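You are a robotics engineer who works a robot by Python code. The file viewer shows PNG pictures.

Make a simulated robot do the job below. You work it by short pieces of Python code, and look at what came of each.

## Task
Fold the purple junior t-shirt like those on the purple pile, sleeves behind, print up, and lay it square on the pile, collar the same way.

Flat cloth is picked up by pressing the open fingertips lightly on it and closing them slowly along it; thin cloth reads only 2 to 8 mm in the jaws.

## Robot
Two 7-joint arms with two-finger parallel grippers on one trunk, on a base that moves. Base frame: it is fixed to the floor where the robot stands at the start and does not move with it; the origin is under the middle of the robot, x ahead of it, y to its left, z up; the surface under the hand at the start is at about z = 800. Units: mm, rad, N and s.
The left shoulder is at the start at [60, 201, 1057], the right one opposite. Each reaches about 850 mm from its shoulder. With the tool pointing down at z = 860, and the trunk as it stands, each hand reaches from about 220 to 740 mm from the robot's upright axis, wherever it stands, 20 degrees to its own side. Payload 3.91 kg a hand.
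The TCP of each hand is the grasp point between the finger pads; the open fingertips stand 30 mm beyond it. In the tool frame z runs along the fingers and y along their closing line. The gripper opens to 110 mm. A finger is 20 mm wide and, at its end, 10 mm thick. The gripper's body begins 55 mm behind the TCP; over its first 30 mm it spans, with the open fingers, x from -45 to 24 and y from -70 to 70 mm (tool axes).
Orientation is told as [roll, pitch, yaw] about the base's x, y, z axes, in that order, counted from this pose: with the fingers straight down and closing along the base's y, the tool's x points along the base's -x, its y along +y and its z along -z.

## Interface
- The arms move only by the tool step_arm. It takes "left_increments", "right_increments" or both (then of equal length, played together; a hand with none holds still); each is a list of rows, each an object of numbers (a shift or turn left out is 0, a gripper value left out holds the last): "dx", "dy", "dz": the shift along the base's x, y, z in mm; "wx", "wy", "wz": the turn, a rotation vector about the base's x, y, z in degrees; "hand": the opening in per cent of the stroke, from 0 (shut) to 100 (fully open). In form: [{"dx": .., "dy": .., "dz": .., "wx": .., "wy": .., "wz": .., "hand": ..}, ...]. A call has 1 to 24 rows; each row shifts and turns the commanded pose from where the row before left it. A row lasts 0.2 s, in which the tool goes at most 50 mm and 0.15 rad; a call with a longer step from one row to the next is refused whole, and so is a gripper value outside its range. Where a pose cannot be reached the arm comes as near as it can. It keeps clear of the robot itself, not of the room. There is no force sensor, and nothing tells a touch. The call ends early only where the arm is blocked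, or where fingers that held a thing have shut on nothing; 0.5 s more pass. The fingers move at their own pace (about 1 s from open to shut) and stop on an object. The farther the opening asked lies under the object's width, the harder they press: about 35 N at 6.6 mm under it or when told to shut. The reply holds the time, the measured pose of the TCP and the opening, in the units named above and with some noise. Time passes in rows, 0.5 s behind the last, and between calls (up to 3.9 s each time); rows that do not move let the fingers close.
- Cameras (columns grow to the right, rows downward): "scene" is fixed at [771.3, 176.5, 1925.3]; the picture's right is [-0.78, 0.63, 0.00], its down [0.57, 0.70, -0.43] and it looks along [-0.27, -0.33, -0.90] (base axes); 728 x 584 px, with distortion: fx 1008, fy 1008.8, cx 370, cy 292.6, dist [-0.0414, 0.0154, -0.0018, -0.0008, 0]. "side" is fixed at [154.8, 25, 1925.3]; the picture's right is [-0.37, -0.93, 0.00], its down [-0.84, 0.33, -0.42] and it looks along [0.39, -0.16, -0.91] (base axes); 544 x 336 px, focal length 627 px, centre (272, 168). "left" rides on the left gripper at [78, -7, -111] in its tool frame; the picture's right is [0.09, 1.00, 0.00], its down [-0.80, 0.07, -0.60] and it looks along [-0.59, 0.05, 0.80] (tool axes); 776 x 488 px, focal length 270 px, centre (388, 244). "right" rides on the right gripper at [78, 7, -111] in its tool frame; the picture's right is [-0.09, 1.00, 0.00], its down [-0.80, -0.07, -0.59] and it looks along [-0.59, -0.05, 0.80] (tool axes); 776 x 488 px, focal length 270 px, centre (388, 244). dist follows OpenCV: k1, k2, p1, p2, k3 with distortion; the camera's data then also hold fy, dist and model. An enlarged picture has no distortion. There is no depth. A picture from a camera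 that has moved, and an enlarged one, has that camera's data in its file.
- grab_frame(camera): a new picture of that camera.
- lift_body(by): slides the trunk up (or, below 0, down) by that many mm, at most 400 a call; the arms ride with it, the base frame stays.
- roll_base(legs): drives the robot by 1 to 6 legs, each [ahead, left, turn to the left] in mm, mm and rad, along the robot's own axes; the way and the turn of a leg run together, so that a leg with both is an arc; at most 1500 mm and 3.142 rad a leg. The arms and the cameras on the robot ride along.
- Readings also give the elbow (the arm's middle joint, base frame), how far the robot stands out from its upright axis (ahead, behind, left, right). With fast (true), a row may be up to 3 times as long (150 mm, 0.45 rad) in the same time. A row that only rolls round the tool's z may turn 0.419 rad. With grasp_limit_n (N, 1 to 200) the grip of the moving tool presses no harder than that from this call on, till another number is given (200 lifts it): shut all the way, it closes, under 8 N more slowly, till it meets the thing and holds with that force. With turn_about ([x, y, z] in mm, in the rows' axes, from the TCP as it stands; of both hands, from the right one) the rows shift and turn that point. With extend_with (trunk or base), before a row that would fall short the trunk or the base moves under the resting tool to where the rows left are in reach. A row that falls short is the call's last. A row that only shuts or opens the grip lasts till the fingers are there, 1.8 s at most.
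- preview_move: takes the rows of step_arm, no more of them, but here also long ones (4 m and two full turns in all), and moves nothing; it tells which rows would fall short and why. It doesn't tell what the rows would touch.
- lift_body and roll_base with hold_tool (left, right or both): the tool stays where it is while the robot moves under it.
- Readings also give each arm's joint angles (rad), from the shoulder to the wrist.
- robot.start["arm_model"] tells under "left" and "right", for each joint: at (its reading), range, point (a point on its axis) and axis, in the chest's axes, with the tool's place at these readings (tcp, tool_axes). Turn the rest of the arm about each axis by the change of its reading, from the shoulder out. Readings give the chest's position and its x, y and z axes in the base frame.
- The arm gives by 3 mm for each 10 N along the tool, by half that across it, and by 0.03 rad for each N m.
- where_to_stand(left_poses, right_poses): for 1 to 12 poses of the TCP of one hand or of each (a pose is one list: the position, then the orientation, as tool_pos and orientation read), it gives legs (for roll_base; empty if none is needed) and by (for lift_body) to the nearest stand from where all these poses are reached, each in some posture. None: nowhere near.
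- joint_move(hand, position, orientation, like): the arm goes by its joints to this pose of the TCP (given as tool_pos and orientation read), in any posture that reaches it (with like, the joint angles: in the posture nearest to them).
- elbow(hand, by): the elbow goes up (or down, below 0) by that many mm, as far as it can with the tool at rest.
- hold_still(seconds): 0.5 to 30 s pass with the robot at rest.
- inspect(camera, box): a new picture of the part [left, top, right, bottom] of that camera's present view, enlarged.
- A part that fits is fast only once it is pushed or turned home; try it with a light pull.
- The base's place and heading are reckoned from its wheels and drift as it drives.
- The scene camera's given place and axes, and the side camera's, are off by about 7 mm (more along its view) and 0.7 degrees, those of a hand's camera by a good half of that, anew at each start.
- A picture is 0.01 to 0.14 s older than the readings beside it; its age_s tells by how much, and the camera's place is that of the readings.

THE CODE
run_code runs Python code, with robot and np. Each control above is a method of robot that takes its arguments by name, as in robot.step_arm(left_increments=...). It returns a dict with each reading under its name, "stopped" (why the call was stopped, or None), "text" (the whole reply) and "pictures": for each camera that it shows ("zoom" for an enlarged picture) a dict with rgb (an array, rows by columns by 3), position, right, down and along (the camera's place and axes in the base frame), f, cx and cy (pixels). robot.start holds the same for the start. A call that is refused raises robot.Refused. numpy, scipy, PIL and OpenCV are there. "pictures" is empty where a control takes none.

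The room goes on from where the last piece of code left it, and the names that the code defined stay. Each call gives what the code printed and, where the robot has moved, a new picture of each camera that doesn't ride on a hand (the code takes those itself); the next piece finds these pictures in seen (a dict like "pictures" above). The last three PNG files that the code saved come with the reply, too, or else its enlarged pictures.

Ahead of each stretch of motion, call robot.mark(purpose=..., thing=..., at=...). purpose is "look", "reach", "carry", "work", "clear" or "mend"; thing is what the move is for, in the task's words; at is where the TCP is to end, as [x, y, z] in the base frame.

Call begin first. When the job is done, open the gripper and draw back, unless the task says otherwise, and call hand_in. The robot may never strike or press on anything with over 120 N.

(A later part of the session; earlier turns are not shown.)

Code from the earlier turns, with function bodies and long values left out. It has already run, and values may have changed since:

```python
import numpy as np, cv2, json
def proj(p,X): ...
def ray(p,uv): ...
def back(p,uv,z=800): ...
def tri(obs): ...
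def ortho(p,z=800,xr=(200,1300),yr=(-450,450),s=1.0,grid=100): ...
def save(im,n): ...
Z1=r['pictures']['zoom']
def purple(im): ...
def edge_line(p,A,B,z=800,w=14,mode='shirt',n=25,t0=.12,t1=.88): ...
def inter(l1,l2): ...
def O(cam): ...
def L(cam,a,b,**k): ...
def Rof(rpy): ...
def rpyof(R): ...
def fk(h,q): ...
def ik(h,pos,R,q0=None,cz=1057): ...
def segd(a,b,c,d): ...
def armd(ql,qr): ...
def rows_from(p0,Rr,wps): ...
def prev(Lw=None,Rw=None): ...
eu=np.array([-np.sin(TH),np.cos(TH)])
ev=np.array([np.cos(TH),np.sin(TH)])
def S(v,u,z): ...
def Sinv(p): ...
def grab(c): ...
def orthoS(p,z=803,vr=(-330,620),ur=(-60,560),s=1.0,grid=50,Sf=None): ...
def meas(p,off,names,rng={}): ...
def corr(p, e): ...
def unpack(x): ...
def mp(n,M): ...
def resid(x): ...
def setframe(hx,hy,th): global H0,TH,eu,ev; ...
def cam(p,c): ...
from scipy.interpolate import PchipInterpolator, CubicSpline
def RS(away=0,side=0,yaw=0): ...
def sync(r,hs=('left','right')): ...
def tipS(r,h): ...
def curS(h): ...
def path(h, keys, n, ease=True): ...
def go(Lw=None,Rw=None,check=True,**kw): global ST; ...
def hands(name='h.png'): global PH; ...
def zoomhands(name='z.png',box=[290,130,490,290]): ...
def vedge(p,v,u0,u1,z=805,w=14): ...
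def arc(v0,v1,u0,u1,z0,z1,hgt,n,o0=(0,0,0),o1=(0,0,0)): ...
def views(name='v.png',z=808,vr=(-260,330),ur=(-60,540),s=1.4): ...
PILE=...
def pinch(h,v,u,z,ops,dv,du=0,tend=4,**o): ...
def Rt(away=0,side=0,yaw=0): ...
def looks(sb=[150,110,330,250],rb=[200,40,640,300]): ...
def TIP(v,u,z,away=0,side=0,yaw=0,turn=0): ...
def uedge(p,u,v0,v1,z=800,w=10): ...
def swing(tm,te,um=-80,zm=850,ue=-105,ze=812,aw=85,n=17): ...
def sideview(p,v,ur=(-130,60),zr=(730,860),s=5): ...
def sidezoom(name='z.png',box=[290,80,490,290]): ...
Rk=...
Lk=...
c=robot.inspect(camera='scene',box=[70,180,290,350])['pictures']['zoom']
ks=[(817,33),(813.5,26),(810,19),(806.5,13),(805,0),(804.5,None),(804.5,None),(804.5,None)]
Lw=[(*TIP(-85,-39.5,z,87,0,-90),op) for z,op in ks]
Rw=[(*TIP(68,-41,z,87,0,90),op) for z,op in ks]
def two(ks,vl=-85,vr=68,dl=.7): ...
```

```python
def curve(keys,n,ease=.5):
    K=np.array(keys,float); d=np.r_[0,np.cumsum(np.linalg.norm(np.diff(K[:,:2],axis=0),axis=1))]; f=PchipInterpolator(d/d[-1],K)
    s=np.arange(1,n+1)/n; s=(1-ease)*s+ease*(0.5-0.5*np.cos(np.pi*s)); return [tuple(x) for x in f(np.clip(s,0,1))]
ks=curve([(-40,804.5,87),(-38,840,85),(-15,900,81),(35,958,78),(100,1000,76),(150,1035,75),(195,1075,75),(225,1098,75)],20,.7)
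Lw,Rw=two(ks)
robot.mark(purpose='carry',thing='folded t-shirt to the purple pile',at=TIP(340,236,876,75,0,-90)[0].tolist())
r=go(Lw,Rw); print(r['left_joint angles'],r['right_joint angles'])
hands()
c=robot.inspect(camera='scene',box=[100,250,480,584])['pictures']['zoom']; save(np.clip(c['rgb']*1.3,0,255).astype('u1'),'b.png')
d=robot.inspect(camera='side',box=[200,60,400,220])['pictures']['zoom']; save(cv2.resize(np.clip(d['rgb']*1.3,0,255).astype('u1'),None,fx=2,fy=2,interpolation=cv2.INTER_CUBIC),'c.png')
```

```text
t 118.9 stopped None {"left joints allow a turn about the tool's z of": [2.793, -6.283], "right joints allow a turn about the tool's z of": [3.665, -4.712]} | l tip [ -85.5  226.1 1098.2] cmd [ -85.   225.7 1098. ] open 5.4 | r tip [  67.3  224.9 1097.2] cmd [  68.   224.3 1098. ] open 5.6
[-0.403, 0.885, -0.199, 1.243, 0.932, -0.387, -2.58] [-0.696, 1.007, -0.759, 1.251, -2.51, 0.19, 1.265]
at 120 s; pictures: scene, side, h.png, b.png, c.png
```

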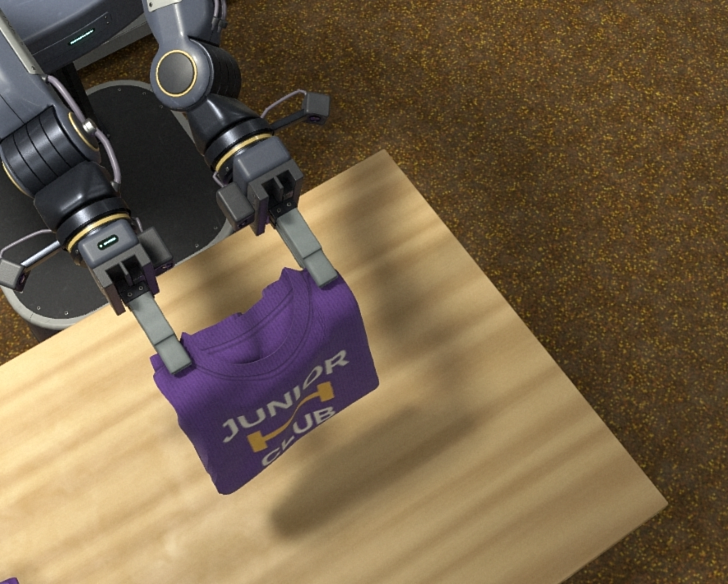

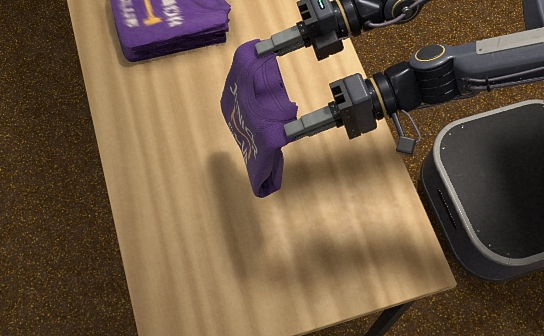

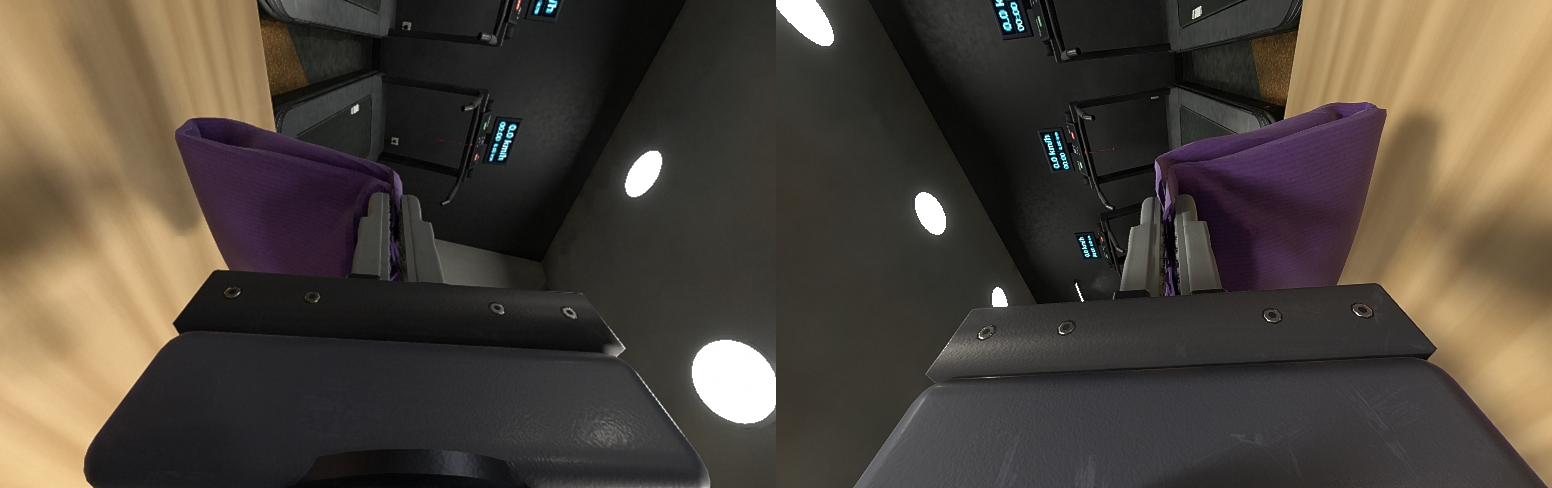

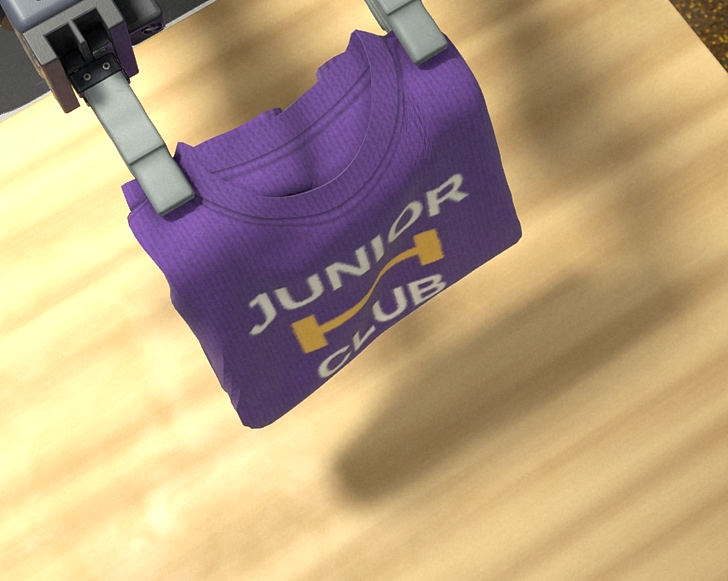

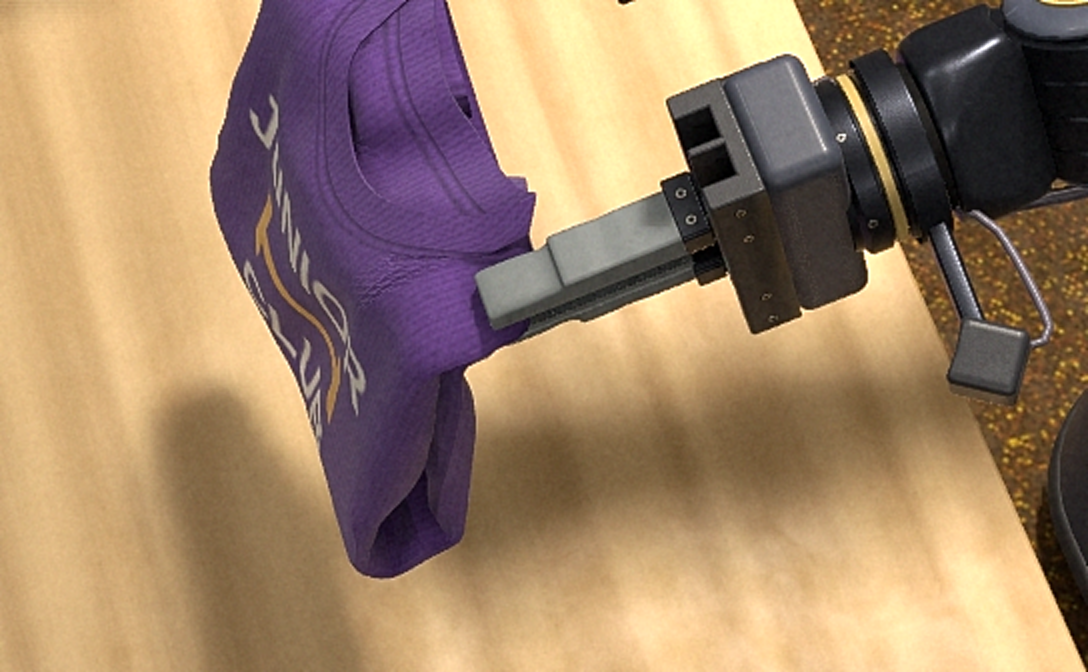

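```python
robot.mark(purpose='carry',thing='folded t-shirt to the purple pile',at=TIP(340,470,1098,75,0,-90)[0].tolist())
r=robot.roll_base(legs=[[243,-425,0]]); ST=r
print(r['stopped'],r['robot x, y, heading'],r.get('cut short'),tipS(r,'left'),tipS(r,'right'),r['left_opening'],r['right_opening'],r['left_orientation'],r['right_orientation'])
sync(r)
hands()
hl,hr=cam(PH['left'],'left'),cam(PH['right'],'right')
save(np.hstack([orthoS(hl,z=858,vr=(250,600),ur=(150,560),s=2.2),orthoS(hr,z=858,vr=(250,600),ur=(150,560),s=2.2)]),'a.png')
d=robot.inspect(camera='side',box=[60,0,280,120])['pictures']['zoom']; save(cv2.resize(np.clip(d['rgb']*1.3,0,255).astype('u1'),None,fx=2,fy=2,interpolation=cv2.INTER_CUBIC),'c.png')
```

```text
None [995.7, -753.1, 1.492] None [ 330.98755927  462.05820754 1097.99350385] [ 484.42697444  460.89496778 1097.97757732] 5.4 5.6 [1.311, -0.002, -0.084] [-1.307, 0.0, 3.056]
at 124 s; pictures: scene, side, h.png, a.png, c.png
```

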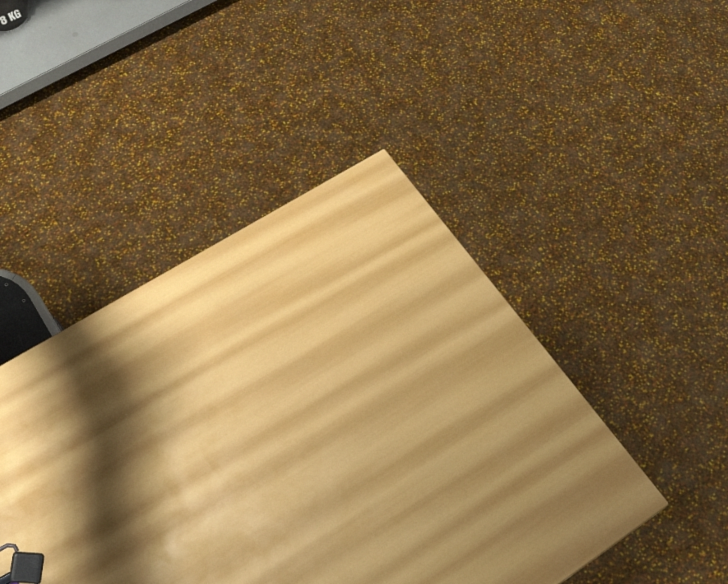

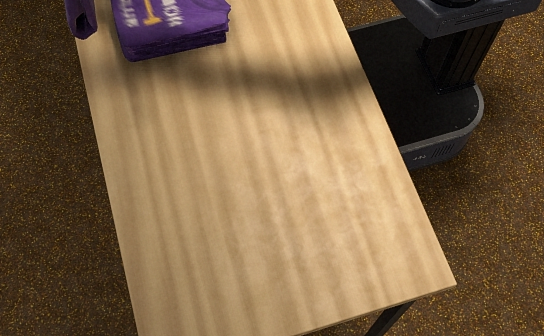

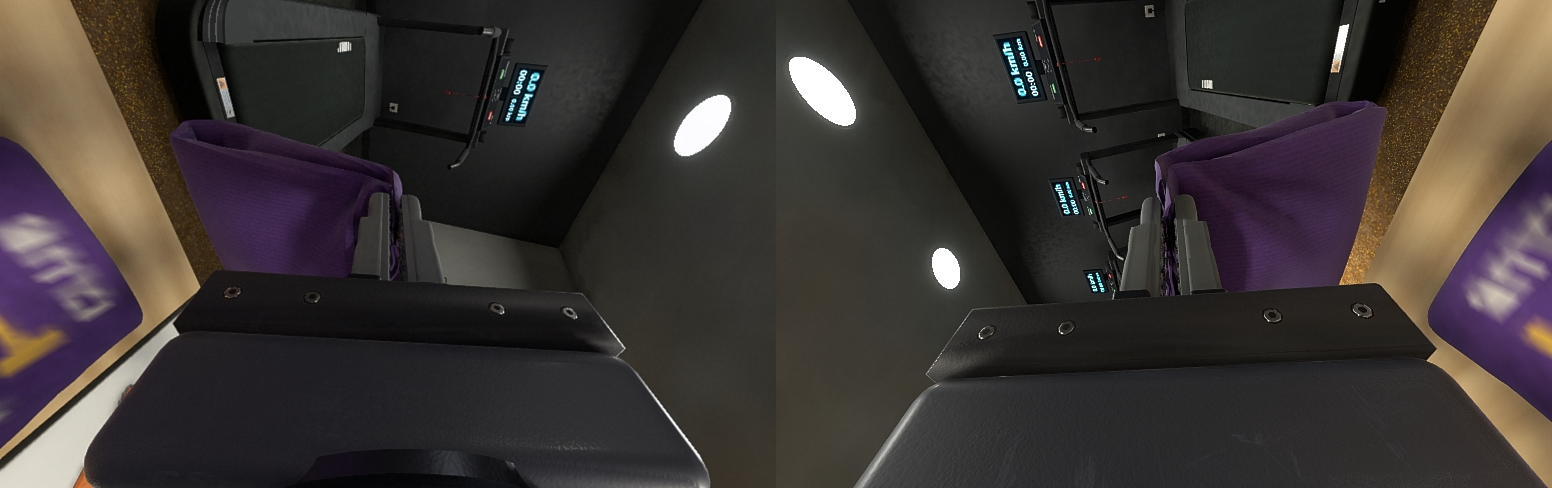

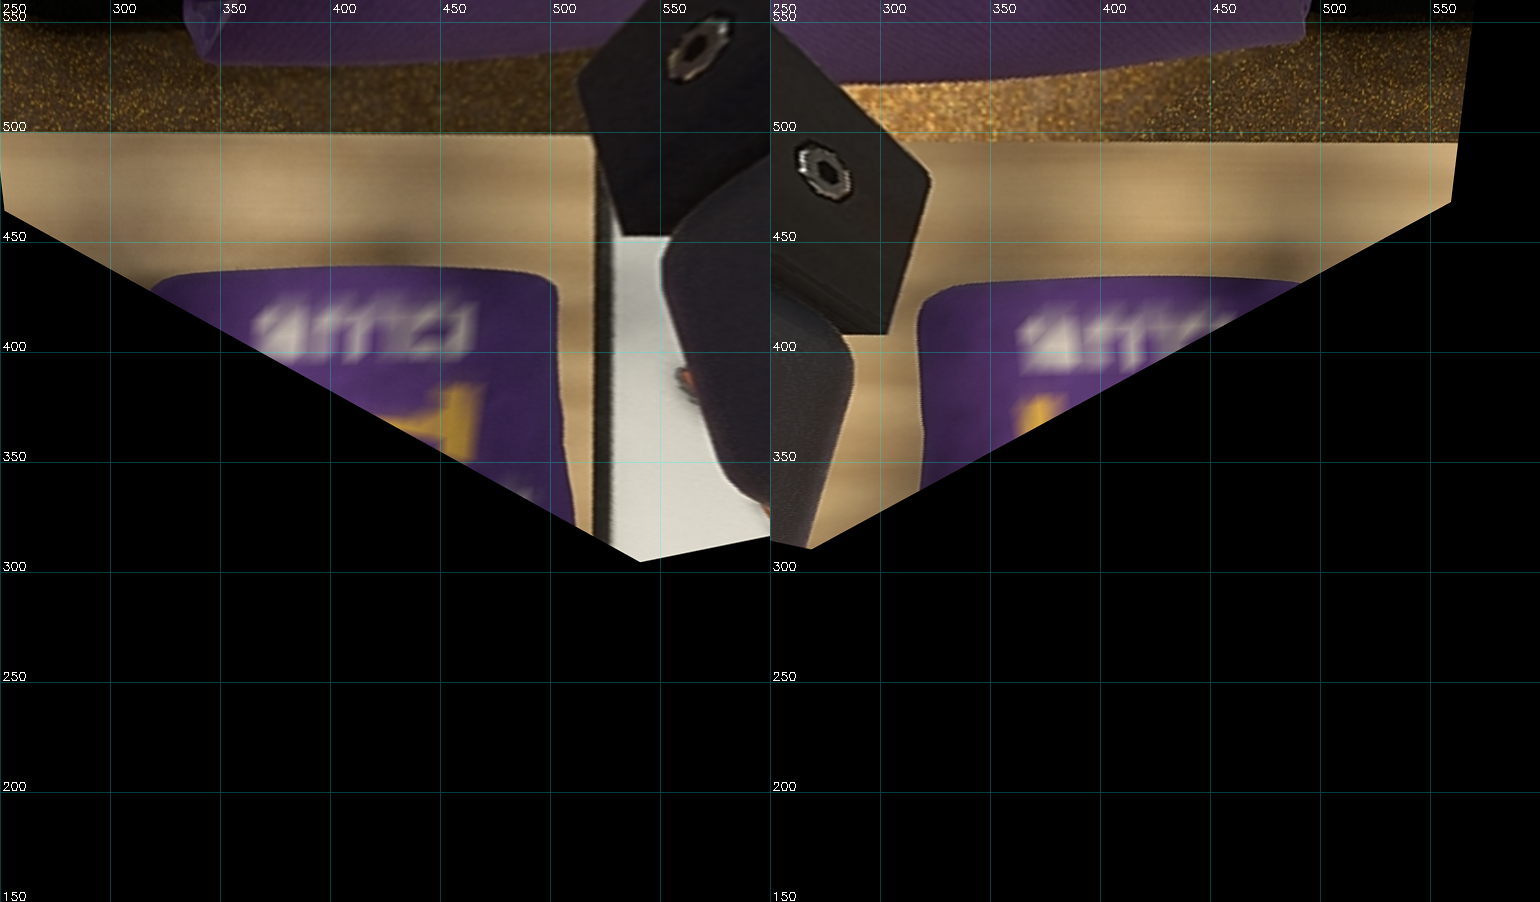

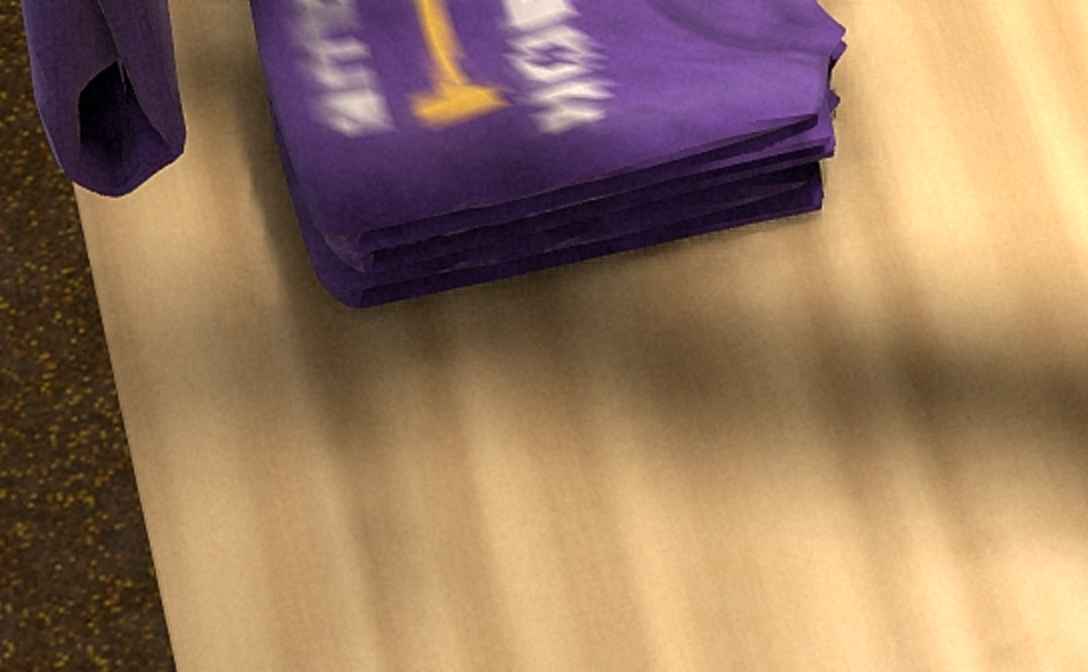

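```python
for uv in ((500,87),(133,135),(42,235)): print(np.round(Sinv(back(PILE[0],uv,852)),1))
ks=curve([(461.5,1098,75),(458,1065,75),(438,1040,75),(385,1022,75),(332,993,75),(294,950,75),(275,910,75),(266,886,75),(254,880,75)],22,.6)
def two(ks,vl,vr,dl=.6): 
    n=len(ks); l0,r0=curS('left')[0],curS('right')[0]
    f=[min(1,(i+1)/(n/3)) for i in range(n)]
    return [(*TIP(l0+(vl-l0)*f[i],u+dl,z,aw,0,-90),None) for i,(u,z,aw) in enumerate(ks)],[(*TIP(r0+(vr-r0)*f[i],u-dl,z,aw,0,90),None) for i,(u,z,aw) in enumerate(ks)]
Lw,Rw=two(ks,334.5,488)
robot.mark(purpose='carry',thing='folded t-shirt onto the purple pile',at=TIP(334.5,240,877,75,0,-90)[0].tolist())
r=go(Lw,Rw)
hands()
a,b=sidezoom(box=[220,40,480,290])
d=robot.inspect(camera='side',box=[95,0,275,90])['pictures']['zoom']; save(cv2.resize(np.clip(d['rgb']*1.3,0,255).astype('u1'),None,fx=2,fy=2,interpolation=cv2.INTER_CUBIC),'c.png')
```

```text
[364.8 197.2 852. ]
[471.2 201.7 852. ]
[516.3 231.2 852. ]
t 129.2 stopped None {"left joints allow a turn about the tool's z of": [1.396, -6.283], "right joints allow a turn about the tool's z of": [1.92, -1.571]} | l tip [335.6 255.2 880. ] cmd [334.5 254.6 880. ] open 5.4 | r tip [488.4 253.9 880.3] cmd [488.  253.4 880. ] open 5.6
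at 129 s; pictures: scene, side, h.png, z.png, c.png
```

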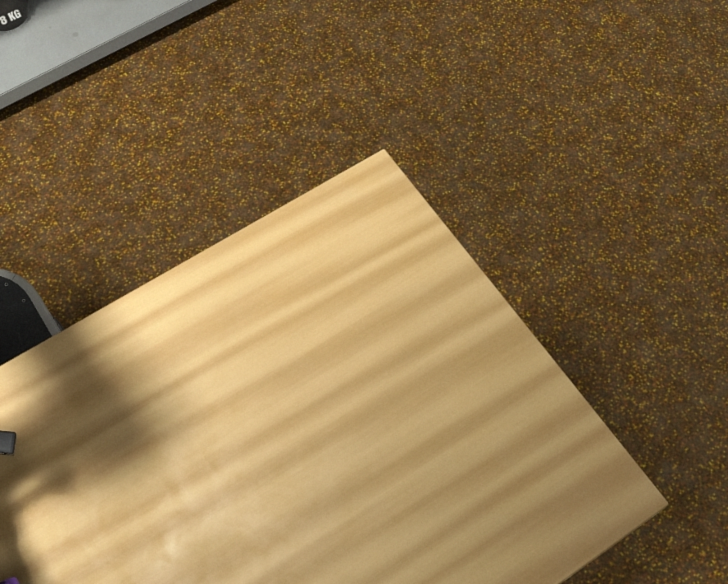

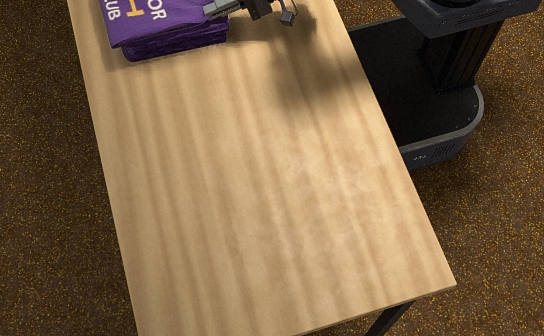

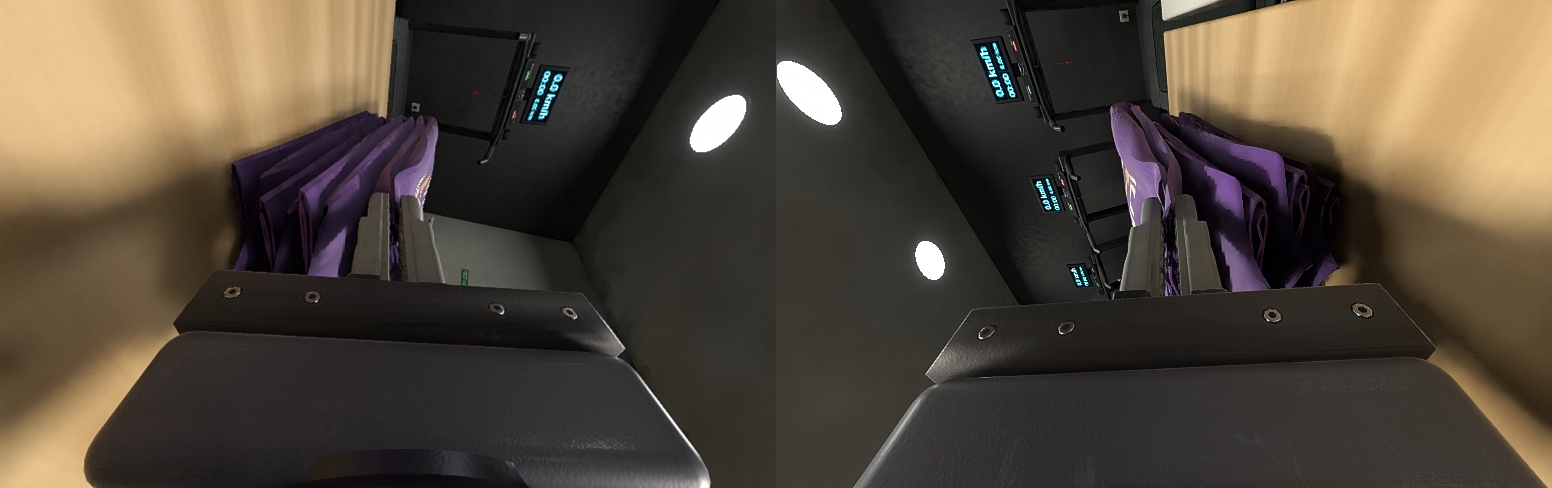

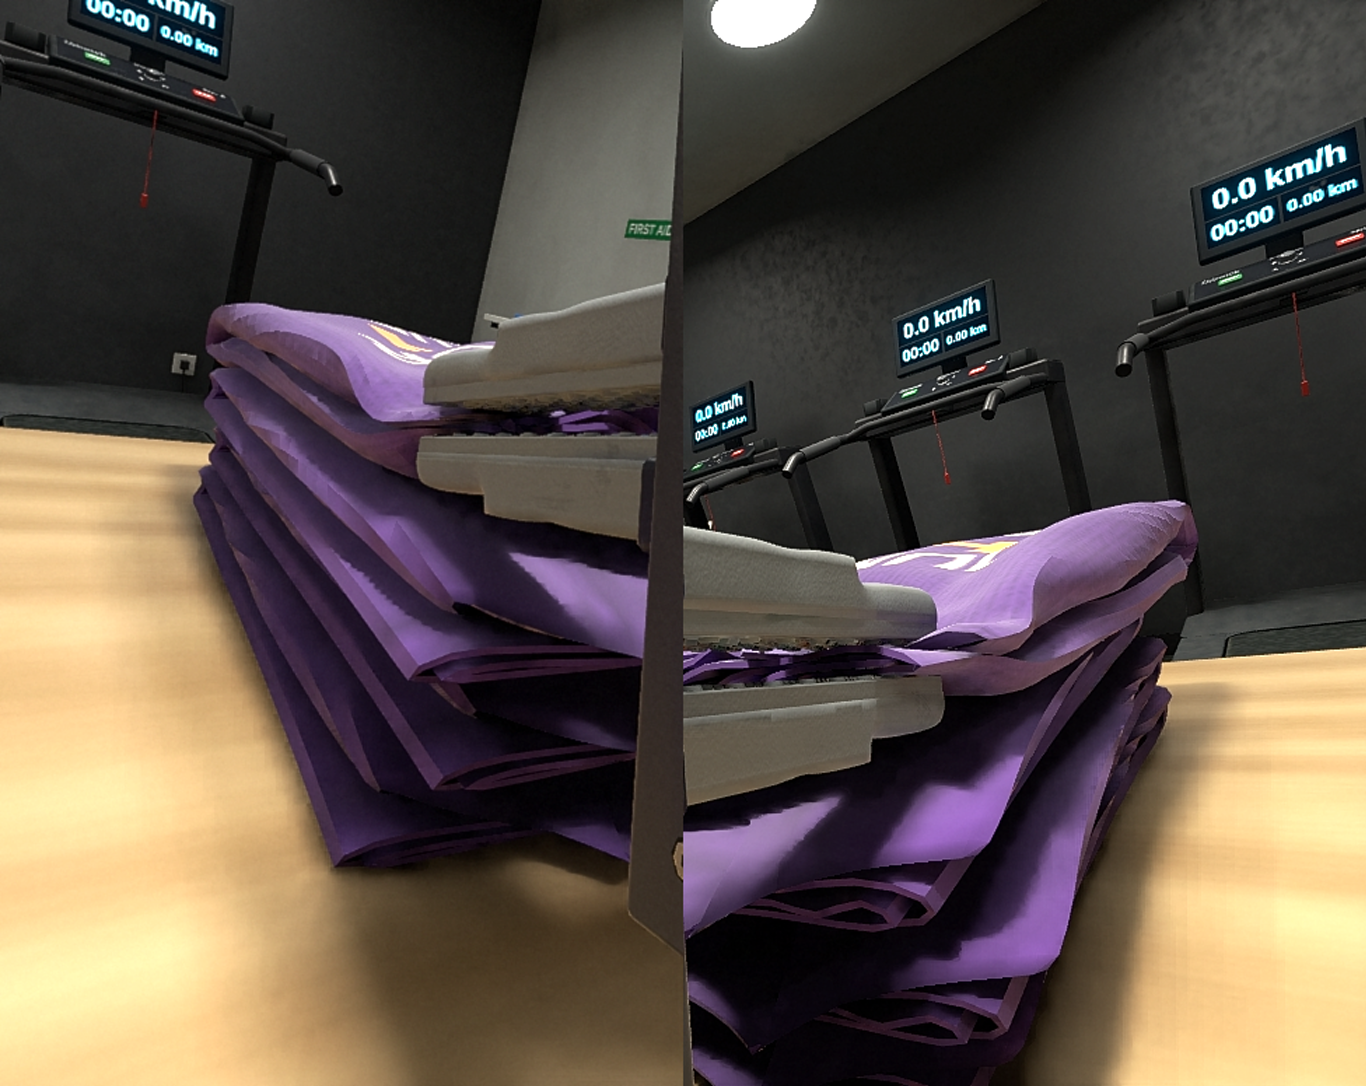

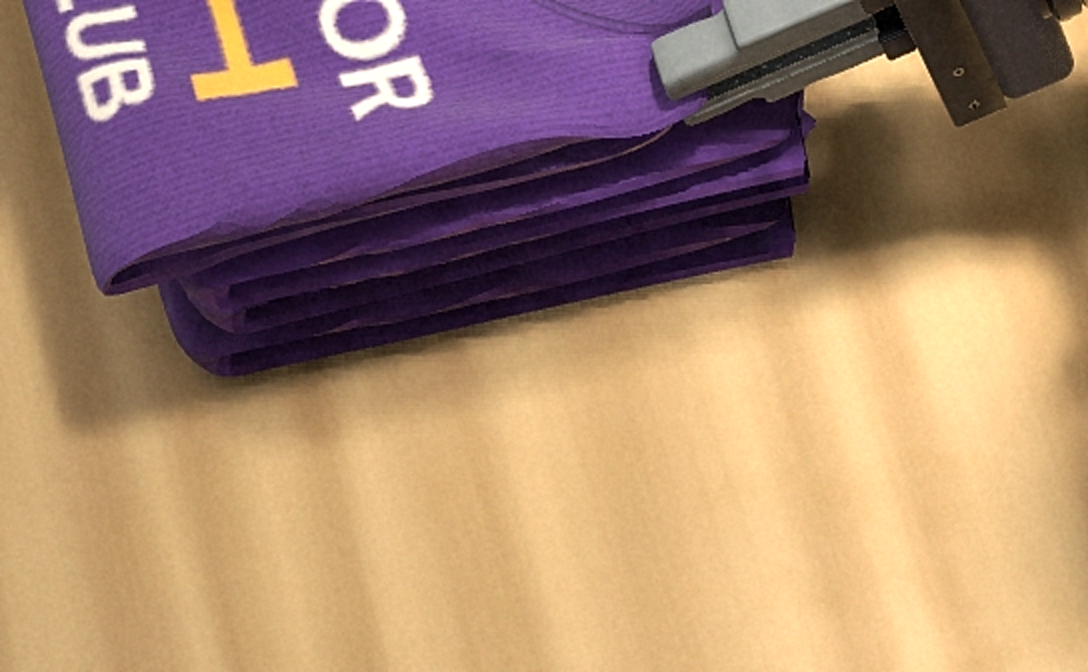

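```python
D=cam(d,'side'); Z1c=cam(Z1,'side')
kw=dict(vr=(270,480),ur=(170,490),s=3,grid=20)
save(np.clip(1.3*np.hstack([orthoS(Z1c,z=858,**kw),orthoS(D,z=858,**kw),orthoS(D,z=880,**kw)]),0,255).astype('u1'),'a.png')
A,B=cam(a,'left'),cam(b,'right')
def unL(x,y): x/=1.4;y/=1.4; return (a['rgb'].shape[1]-1-y,x)
def unR(x,y): x=x/1.4-488;y/=1.4; return (y,b['rgb'].shape[0]-1-x)
for n,o_ in dict(myfoldL=[(A,unL(208,335)),(D,(53,143))],pileTopHemL=[(A,unL(415,678)),(D,(404,91))],pileBotHemL=[(A,unL(337,864)),(D,(396,127))],pileShL=[(A,unL(455,605)),(D,(393,66))]).items():
    X,res=tri(o_); print(n,np.round(Sinv(X),1),res)
def atv(p,uv,v):
    dd=ray(p,uv); P0=Sinv(p['position']); dv=np.array([dd[:2]@ev,dd[:2]@eu,dd[2]]); return np.round(P0+dv*(v-P0[0])/dv[0],1)
def atu(p,uv,u):
    dd=ray(p,uv); P0=Sinv(p['position']); dv=np.array([dd[:2]@ev,dd[:2]@eu,dd[2]]); return np.round(P0+dv*(u-P0[1])/dv[1],1)
print('R my fold corner',atu(B,unR(1197,530),455),'pile top fold corner',atu(B,unR(1142,620),428),'2nd',atu(B,unR(1165,650),428),'3rd',atu(B,unR(1170,700),428))
print('R pile top shoulder',atu(B,unR(985,852),230),'hem',atu(B,unR(925,922),212))
```

```text
myfoldL [319.7 458.1 867.4] [0.5 0.5]
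pileTopHemL [311.8 216.1 843.7] [1.6 1.6]
pileBotHemL [310.6 224.4 803.3] [0.4 0.4]
pileShL [321.6 220.3 856.2] [1.4 1.4]
R my fold corner [516.4 455.  871.4] pile top fold corner [496.3 428.  842.6] 2nd [502.9 428.  829.6] 3rd [501.8 428.  808.8]
R pile top shoulder [507.7 230.  846.2] hem [503.8 212.  843. ]
at 129 s; pictures: a.png
```

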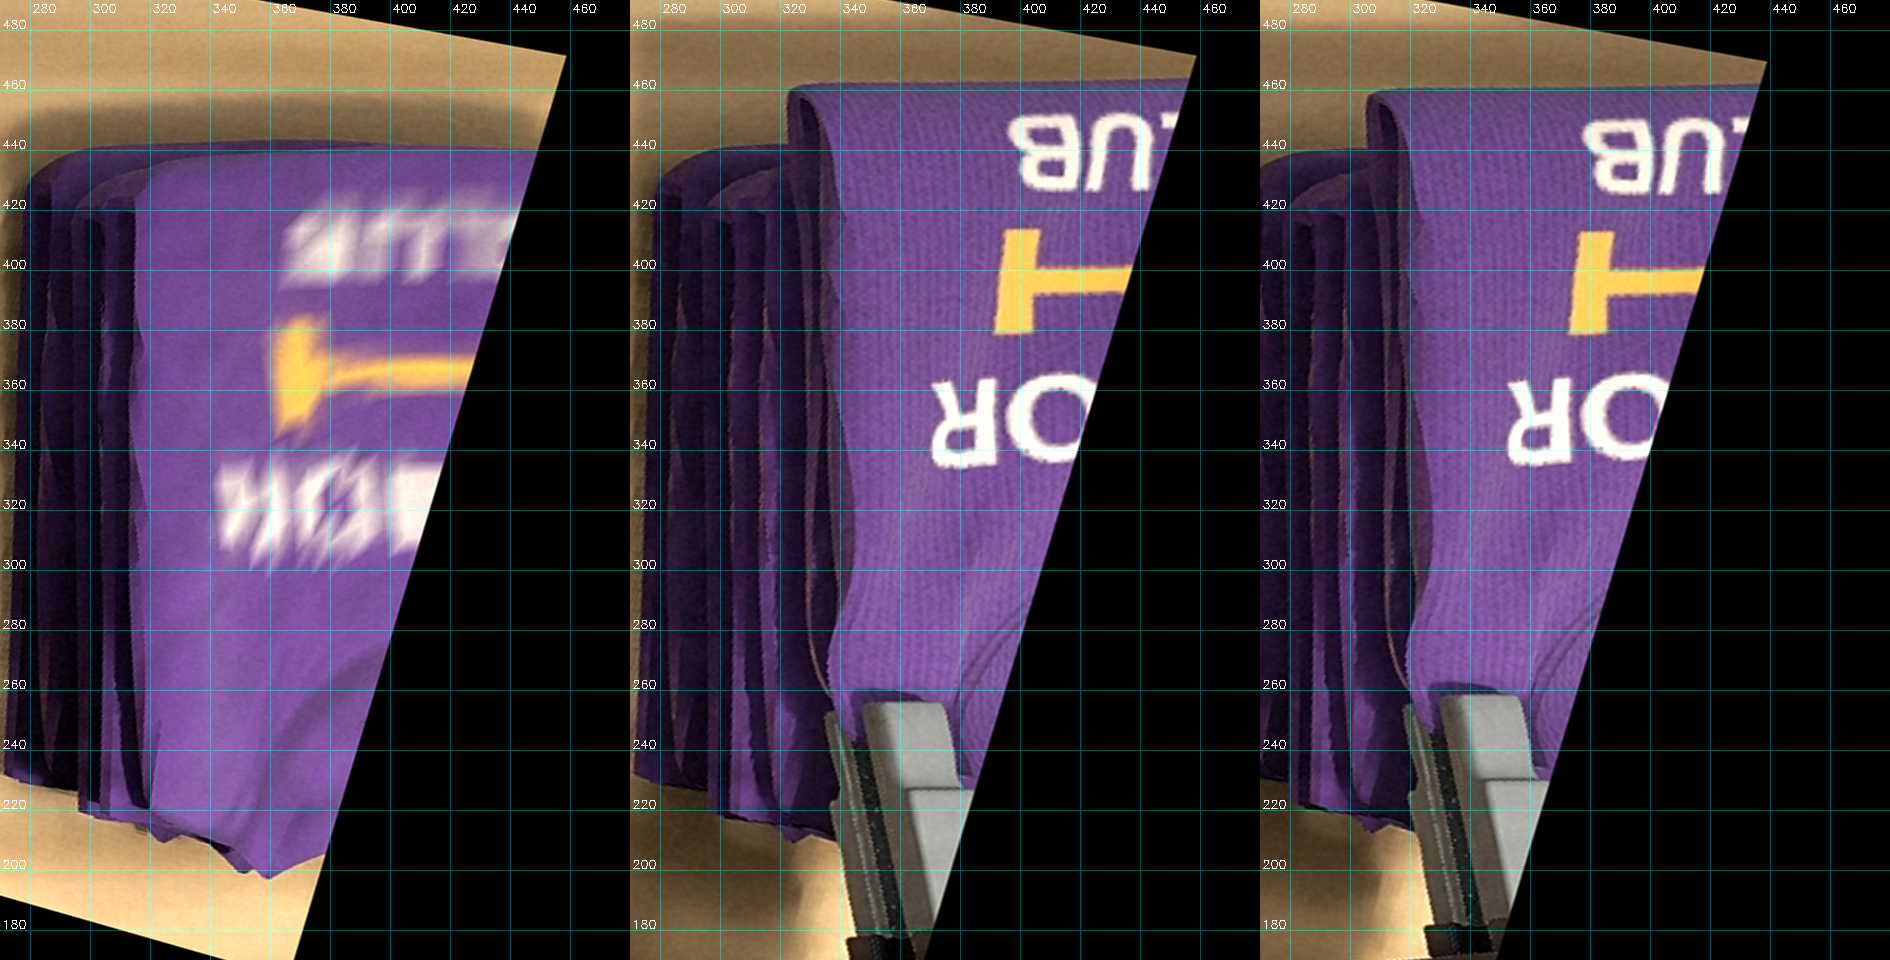

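```python
ks=[(250,879,0.2),(243,877,.6),(237,875,.9),(235,874,1),(235,874,1)]
Lw=[(*TIP(334.5-4*f,u+.3,z,75,0,-90),None) for u,z,f in ks]; Rw=[(*TIP(488-4*f,u-.3,z,75,0,90),None) for u,z,f in ks]
robot.mark(purpose='carry',thing='folded t-shirt onto the purple pile',at=Lw[-1][0].tolist())
r=go(Lw,Rw)
ks=[(236,878,16),(237.5,883,26),(238.5,887,34),(238.5,888,None),(232,888,None),(218,887,None),(198,884,None),(176,884,None),(158,892,None),(146,910,None),(138,936,None),(133,964,None),(130,988,None),(130,1000,None)]
Lw=[(*TIP(330.5-max(0,i-8)*4,u+.3,z,75,0,-90),op) for i,(u,z,op) in enumerate(ks)]; Rw=[(*TIP(484+max(0,i-8)*4,u-.3,z,75,0,90),op) for i,(u,z,op) in enumerate(ks)]
robot.mark(purpose='clear',thing='folded t-shirt on the purple pile',at=Lw[-1][0].tolist())
r=go(Lw,Rw)
hands()
a,b=sidezoom(box=[120,20,400,290])
d=robot.inspect(camera='side',box=[95,0,275,90])['pictures']['zoom']; save(cv2.resize(np.clip(d['rgb']*1.3,0,255).astype('u1'),None,fx=2,fy=2,interpolation=cv2.INTER_CUBIC),'c.png')
```

```text
t 130.4 stopped None {"left joints allow a turn about the tool's z of": [1.222, -6.283], "right joints allow a turn about the tool's z of": [1.92, -1.571]} | l tip [332.1 236.3 873.7] cmd [330.5 235.3 874. ] open 5.4 | r tip [484.4 235.1 873.8] cmd [484.  234.7 874. ] open 5.6
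t 133.7 stopped None {"left joints allow a turn about the tool's z of": [2.443, -6.283], "right joints allow a turn about the tool's z of": [2.967, -5.236]} | l tip [ 311.7  130.8 1000.3] cmd [ 310.5  130.3 1000. ] open 33.8 | r tip [505.  130.2 999.6] cmd [ 504.   129.7 1000. ] open 33.6
at 134 s; pictures: scene, side, h.png, z.png, c.png
```

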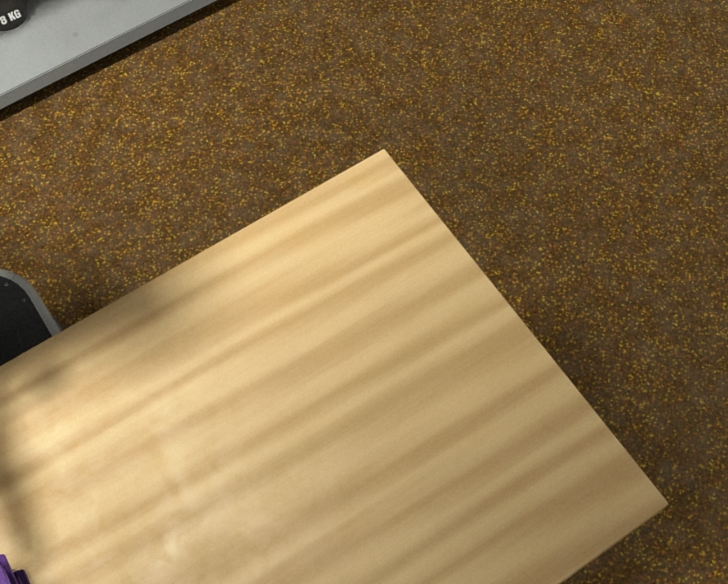

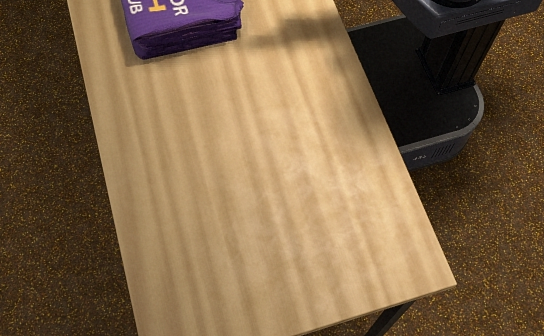

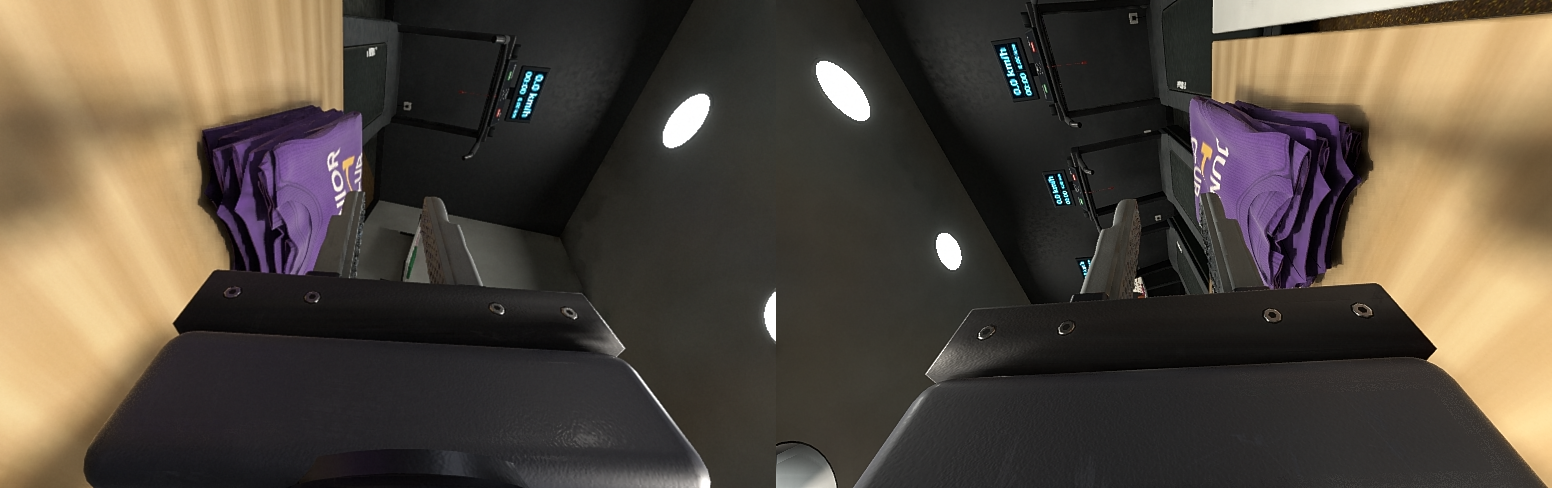

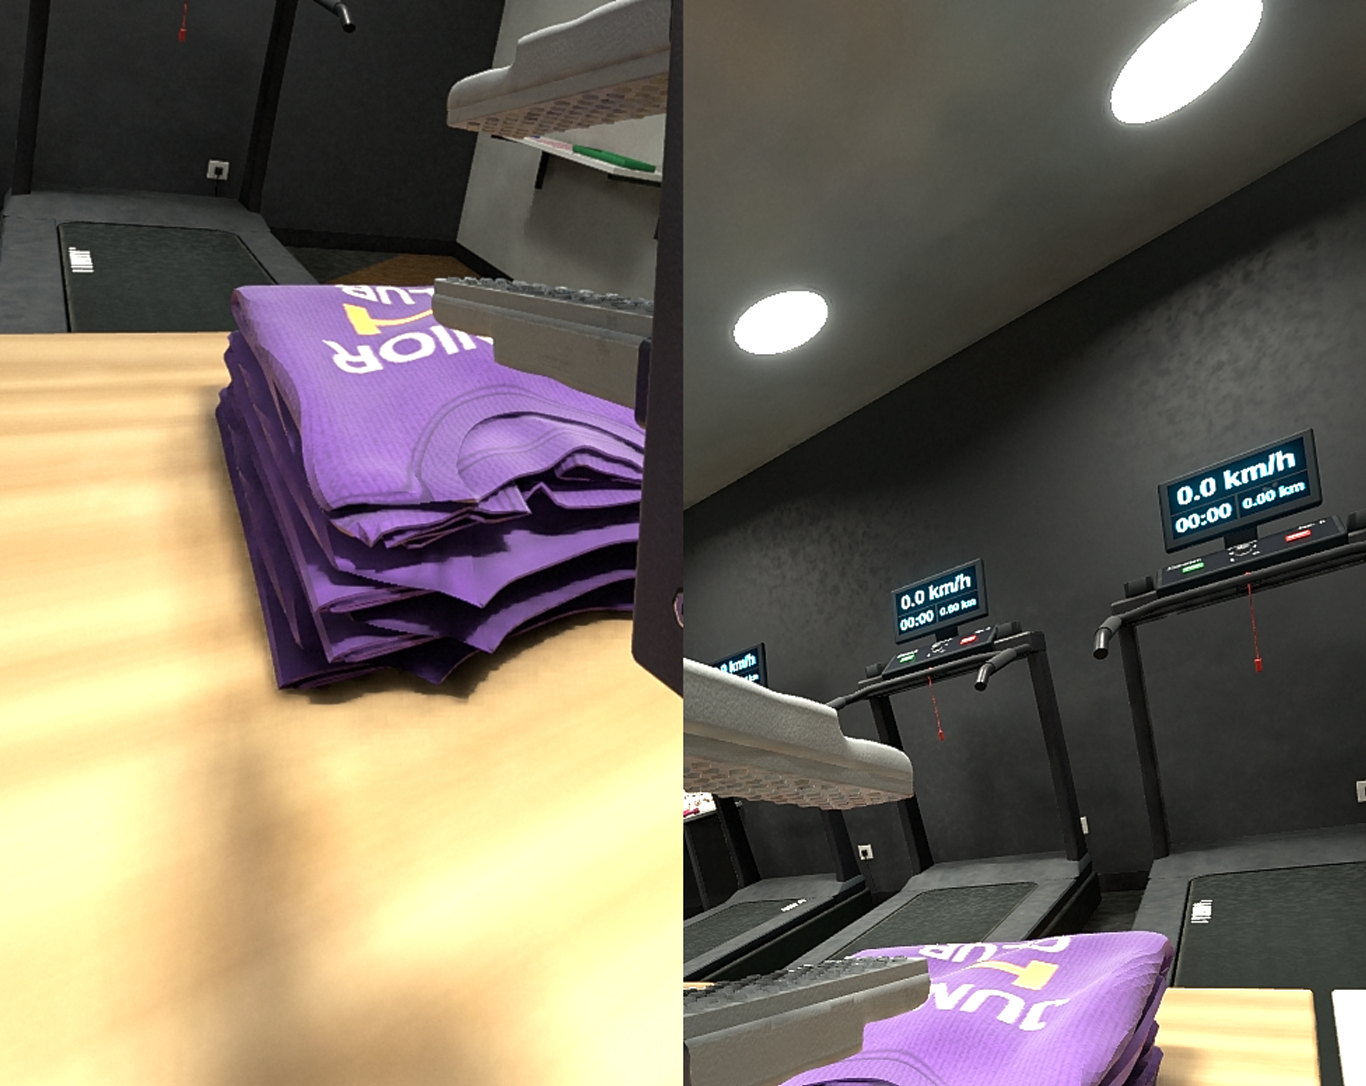

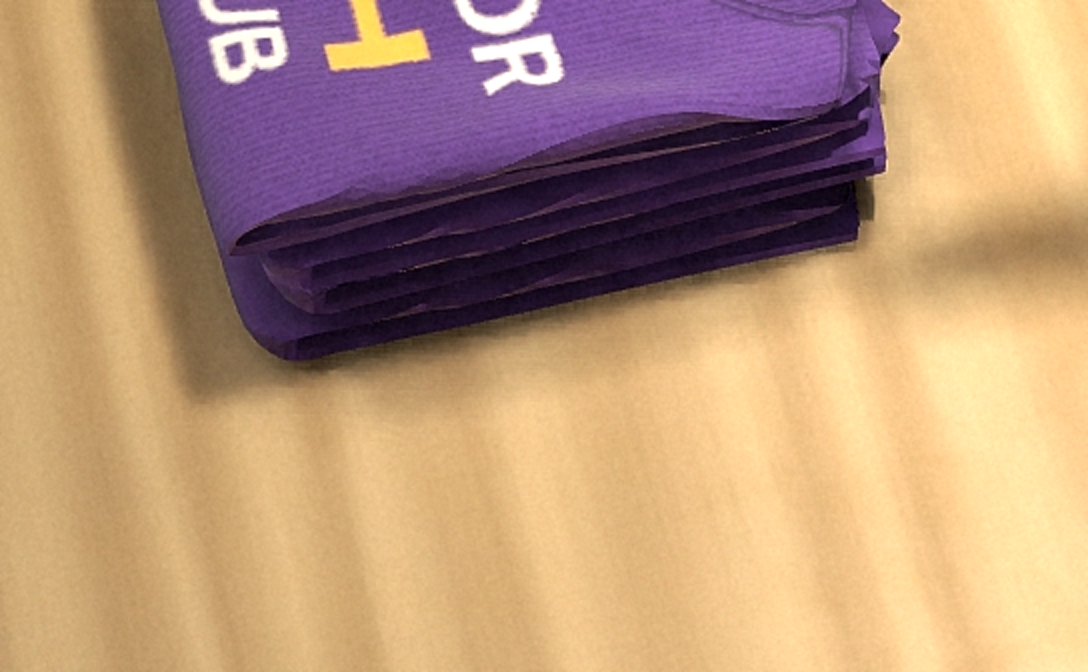

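```python
D2=cam(d,'side')
kw=dict(vr=(270,480),ur=(150,490),s=2.8,grid=20)
save(np.clip(1.4*np.hstack([orthoS(D,z=803,**kw),orthoS(D2,z=803,**kw),orthoS(D2,z=870,**kw)]),0,255).astype('u1'),'a.png')
a=robot.inspect(camera='left',box=[185,90,385,285])['pictures']['zoom']; b=robot.inspect(camera='right',box=[400,85,610,295])['pictures']['zoom']
ia,ib=np.rot90(a['rgb'],1),np.rot90(b['rgb'],-1)
save(cv2.resize(np.clip(1.4*np.hstack([ia,ib]),0,255).astype('u1'),None,fx=1.4,fy=1.4,interpolation=cv2.INTER_CUBIC),'z.png')
A,B=cam(a,'left'),cam(b,'right')
kw=dict(vr=(280,550),ur=(150,470),s=3,grid=20,z=876)
save(np.clip(1.3*np.hstack([orthoS(A,**kw),orthoS(B,**kw)]),0,255).astype('u1'),'b.png')
```

```text
at 134 s; pictures: a.png, z.png, b.png
```

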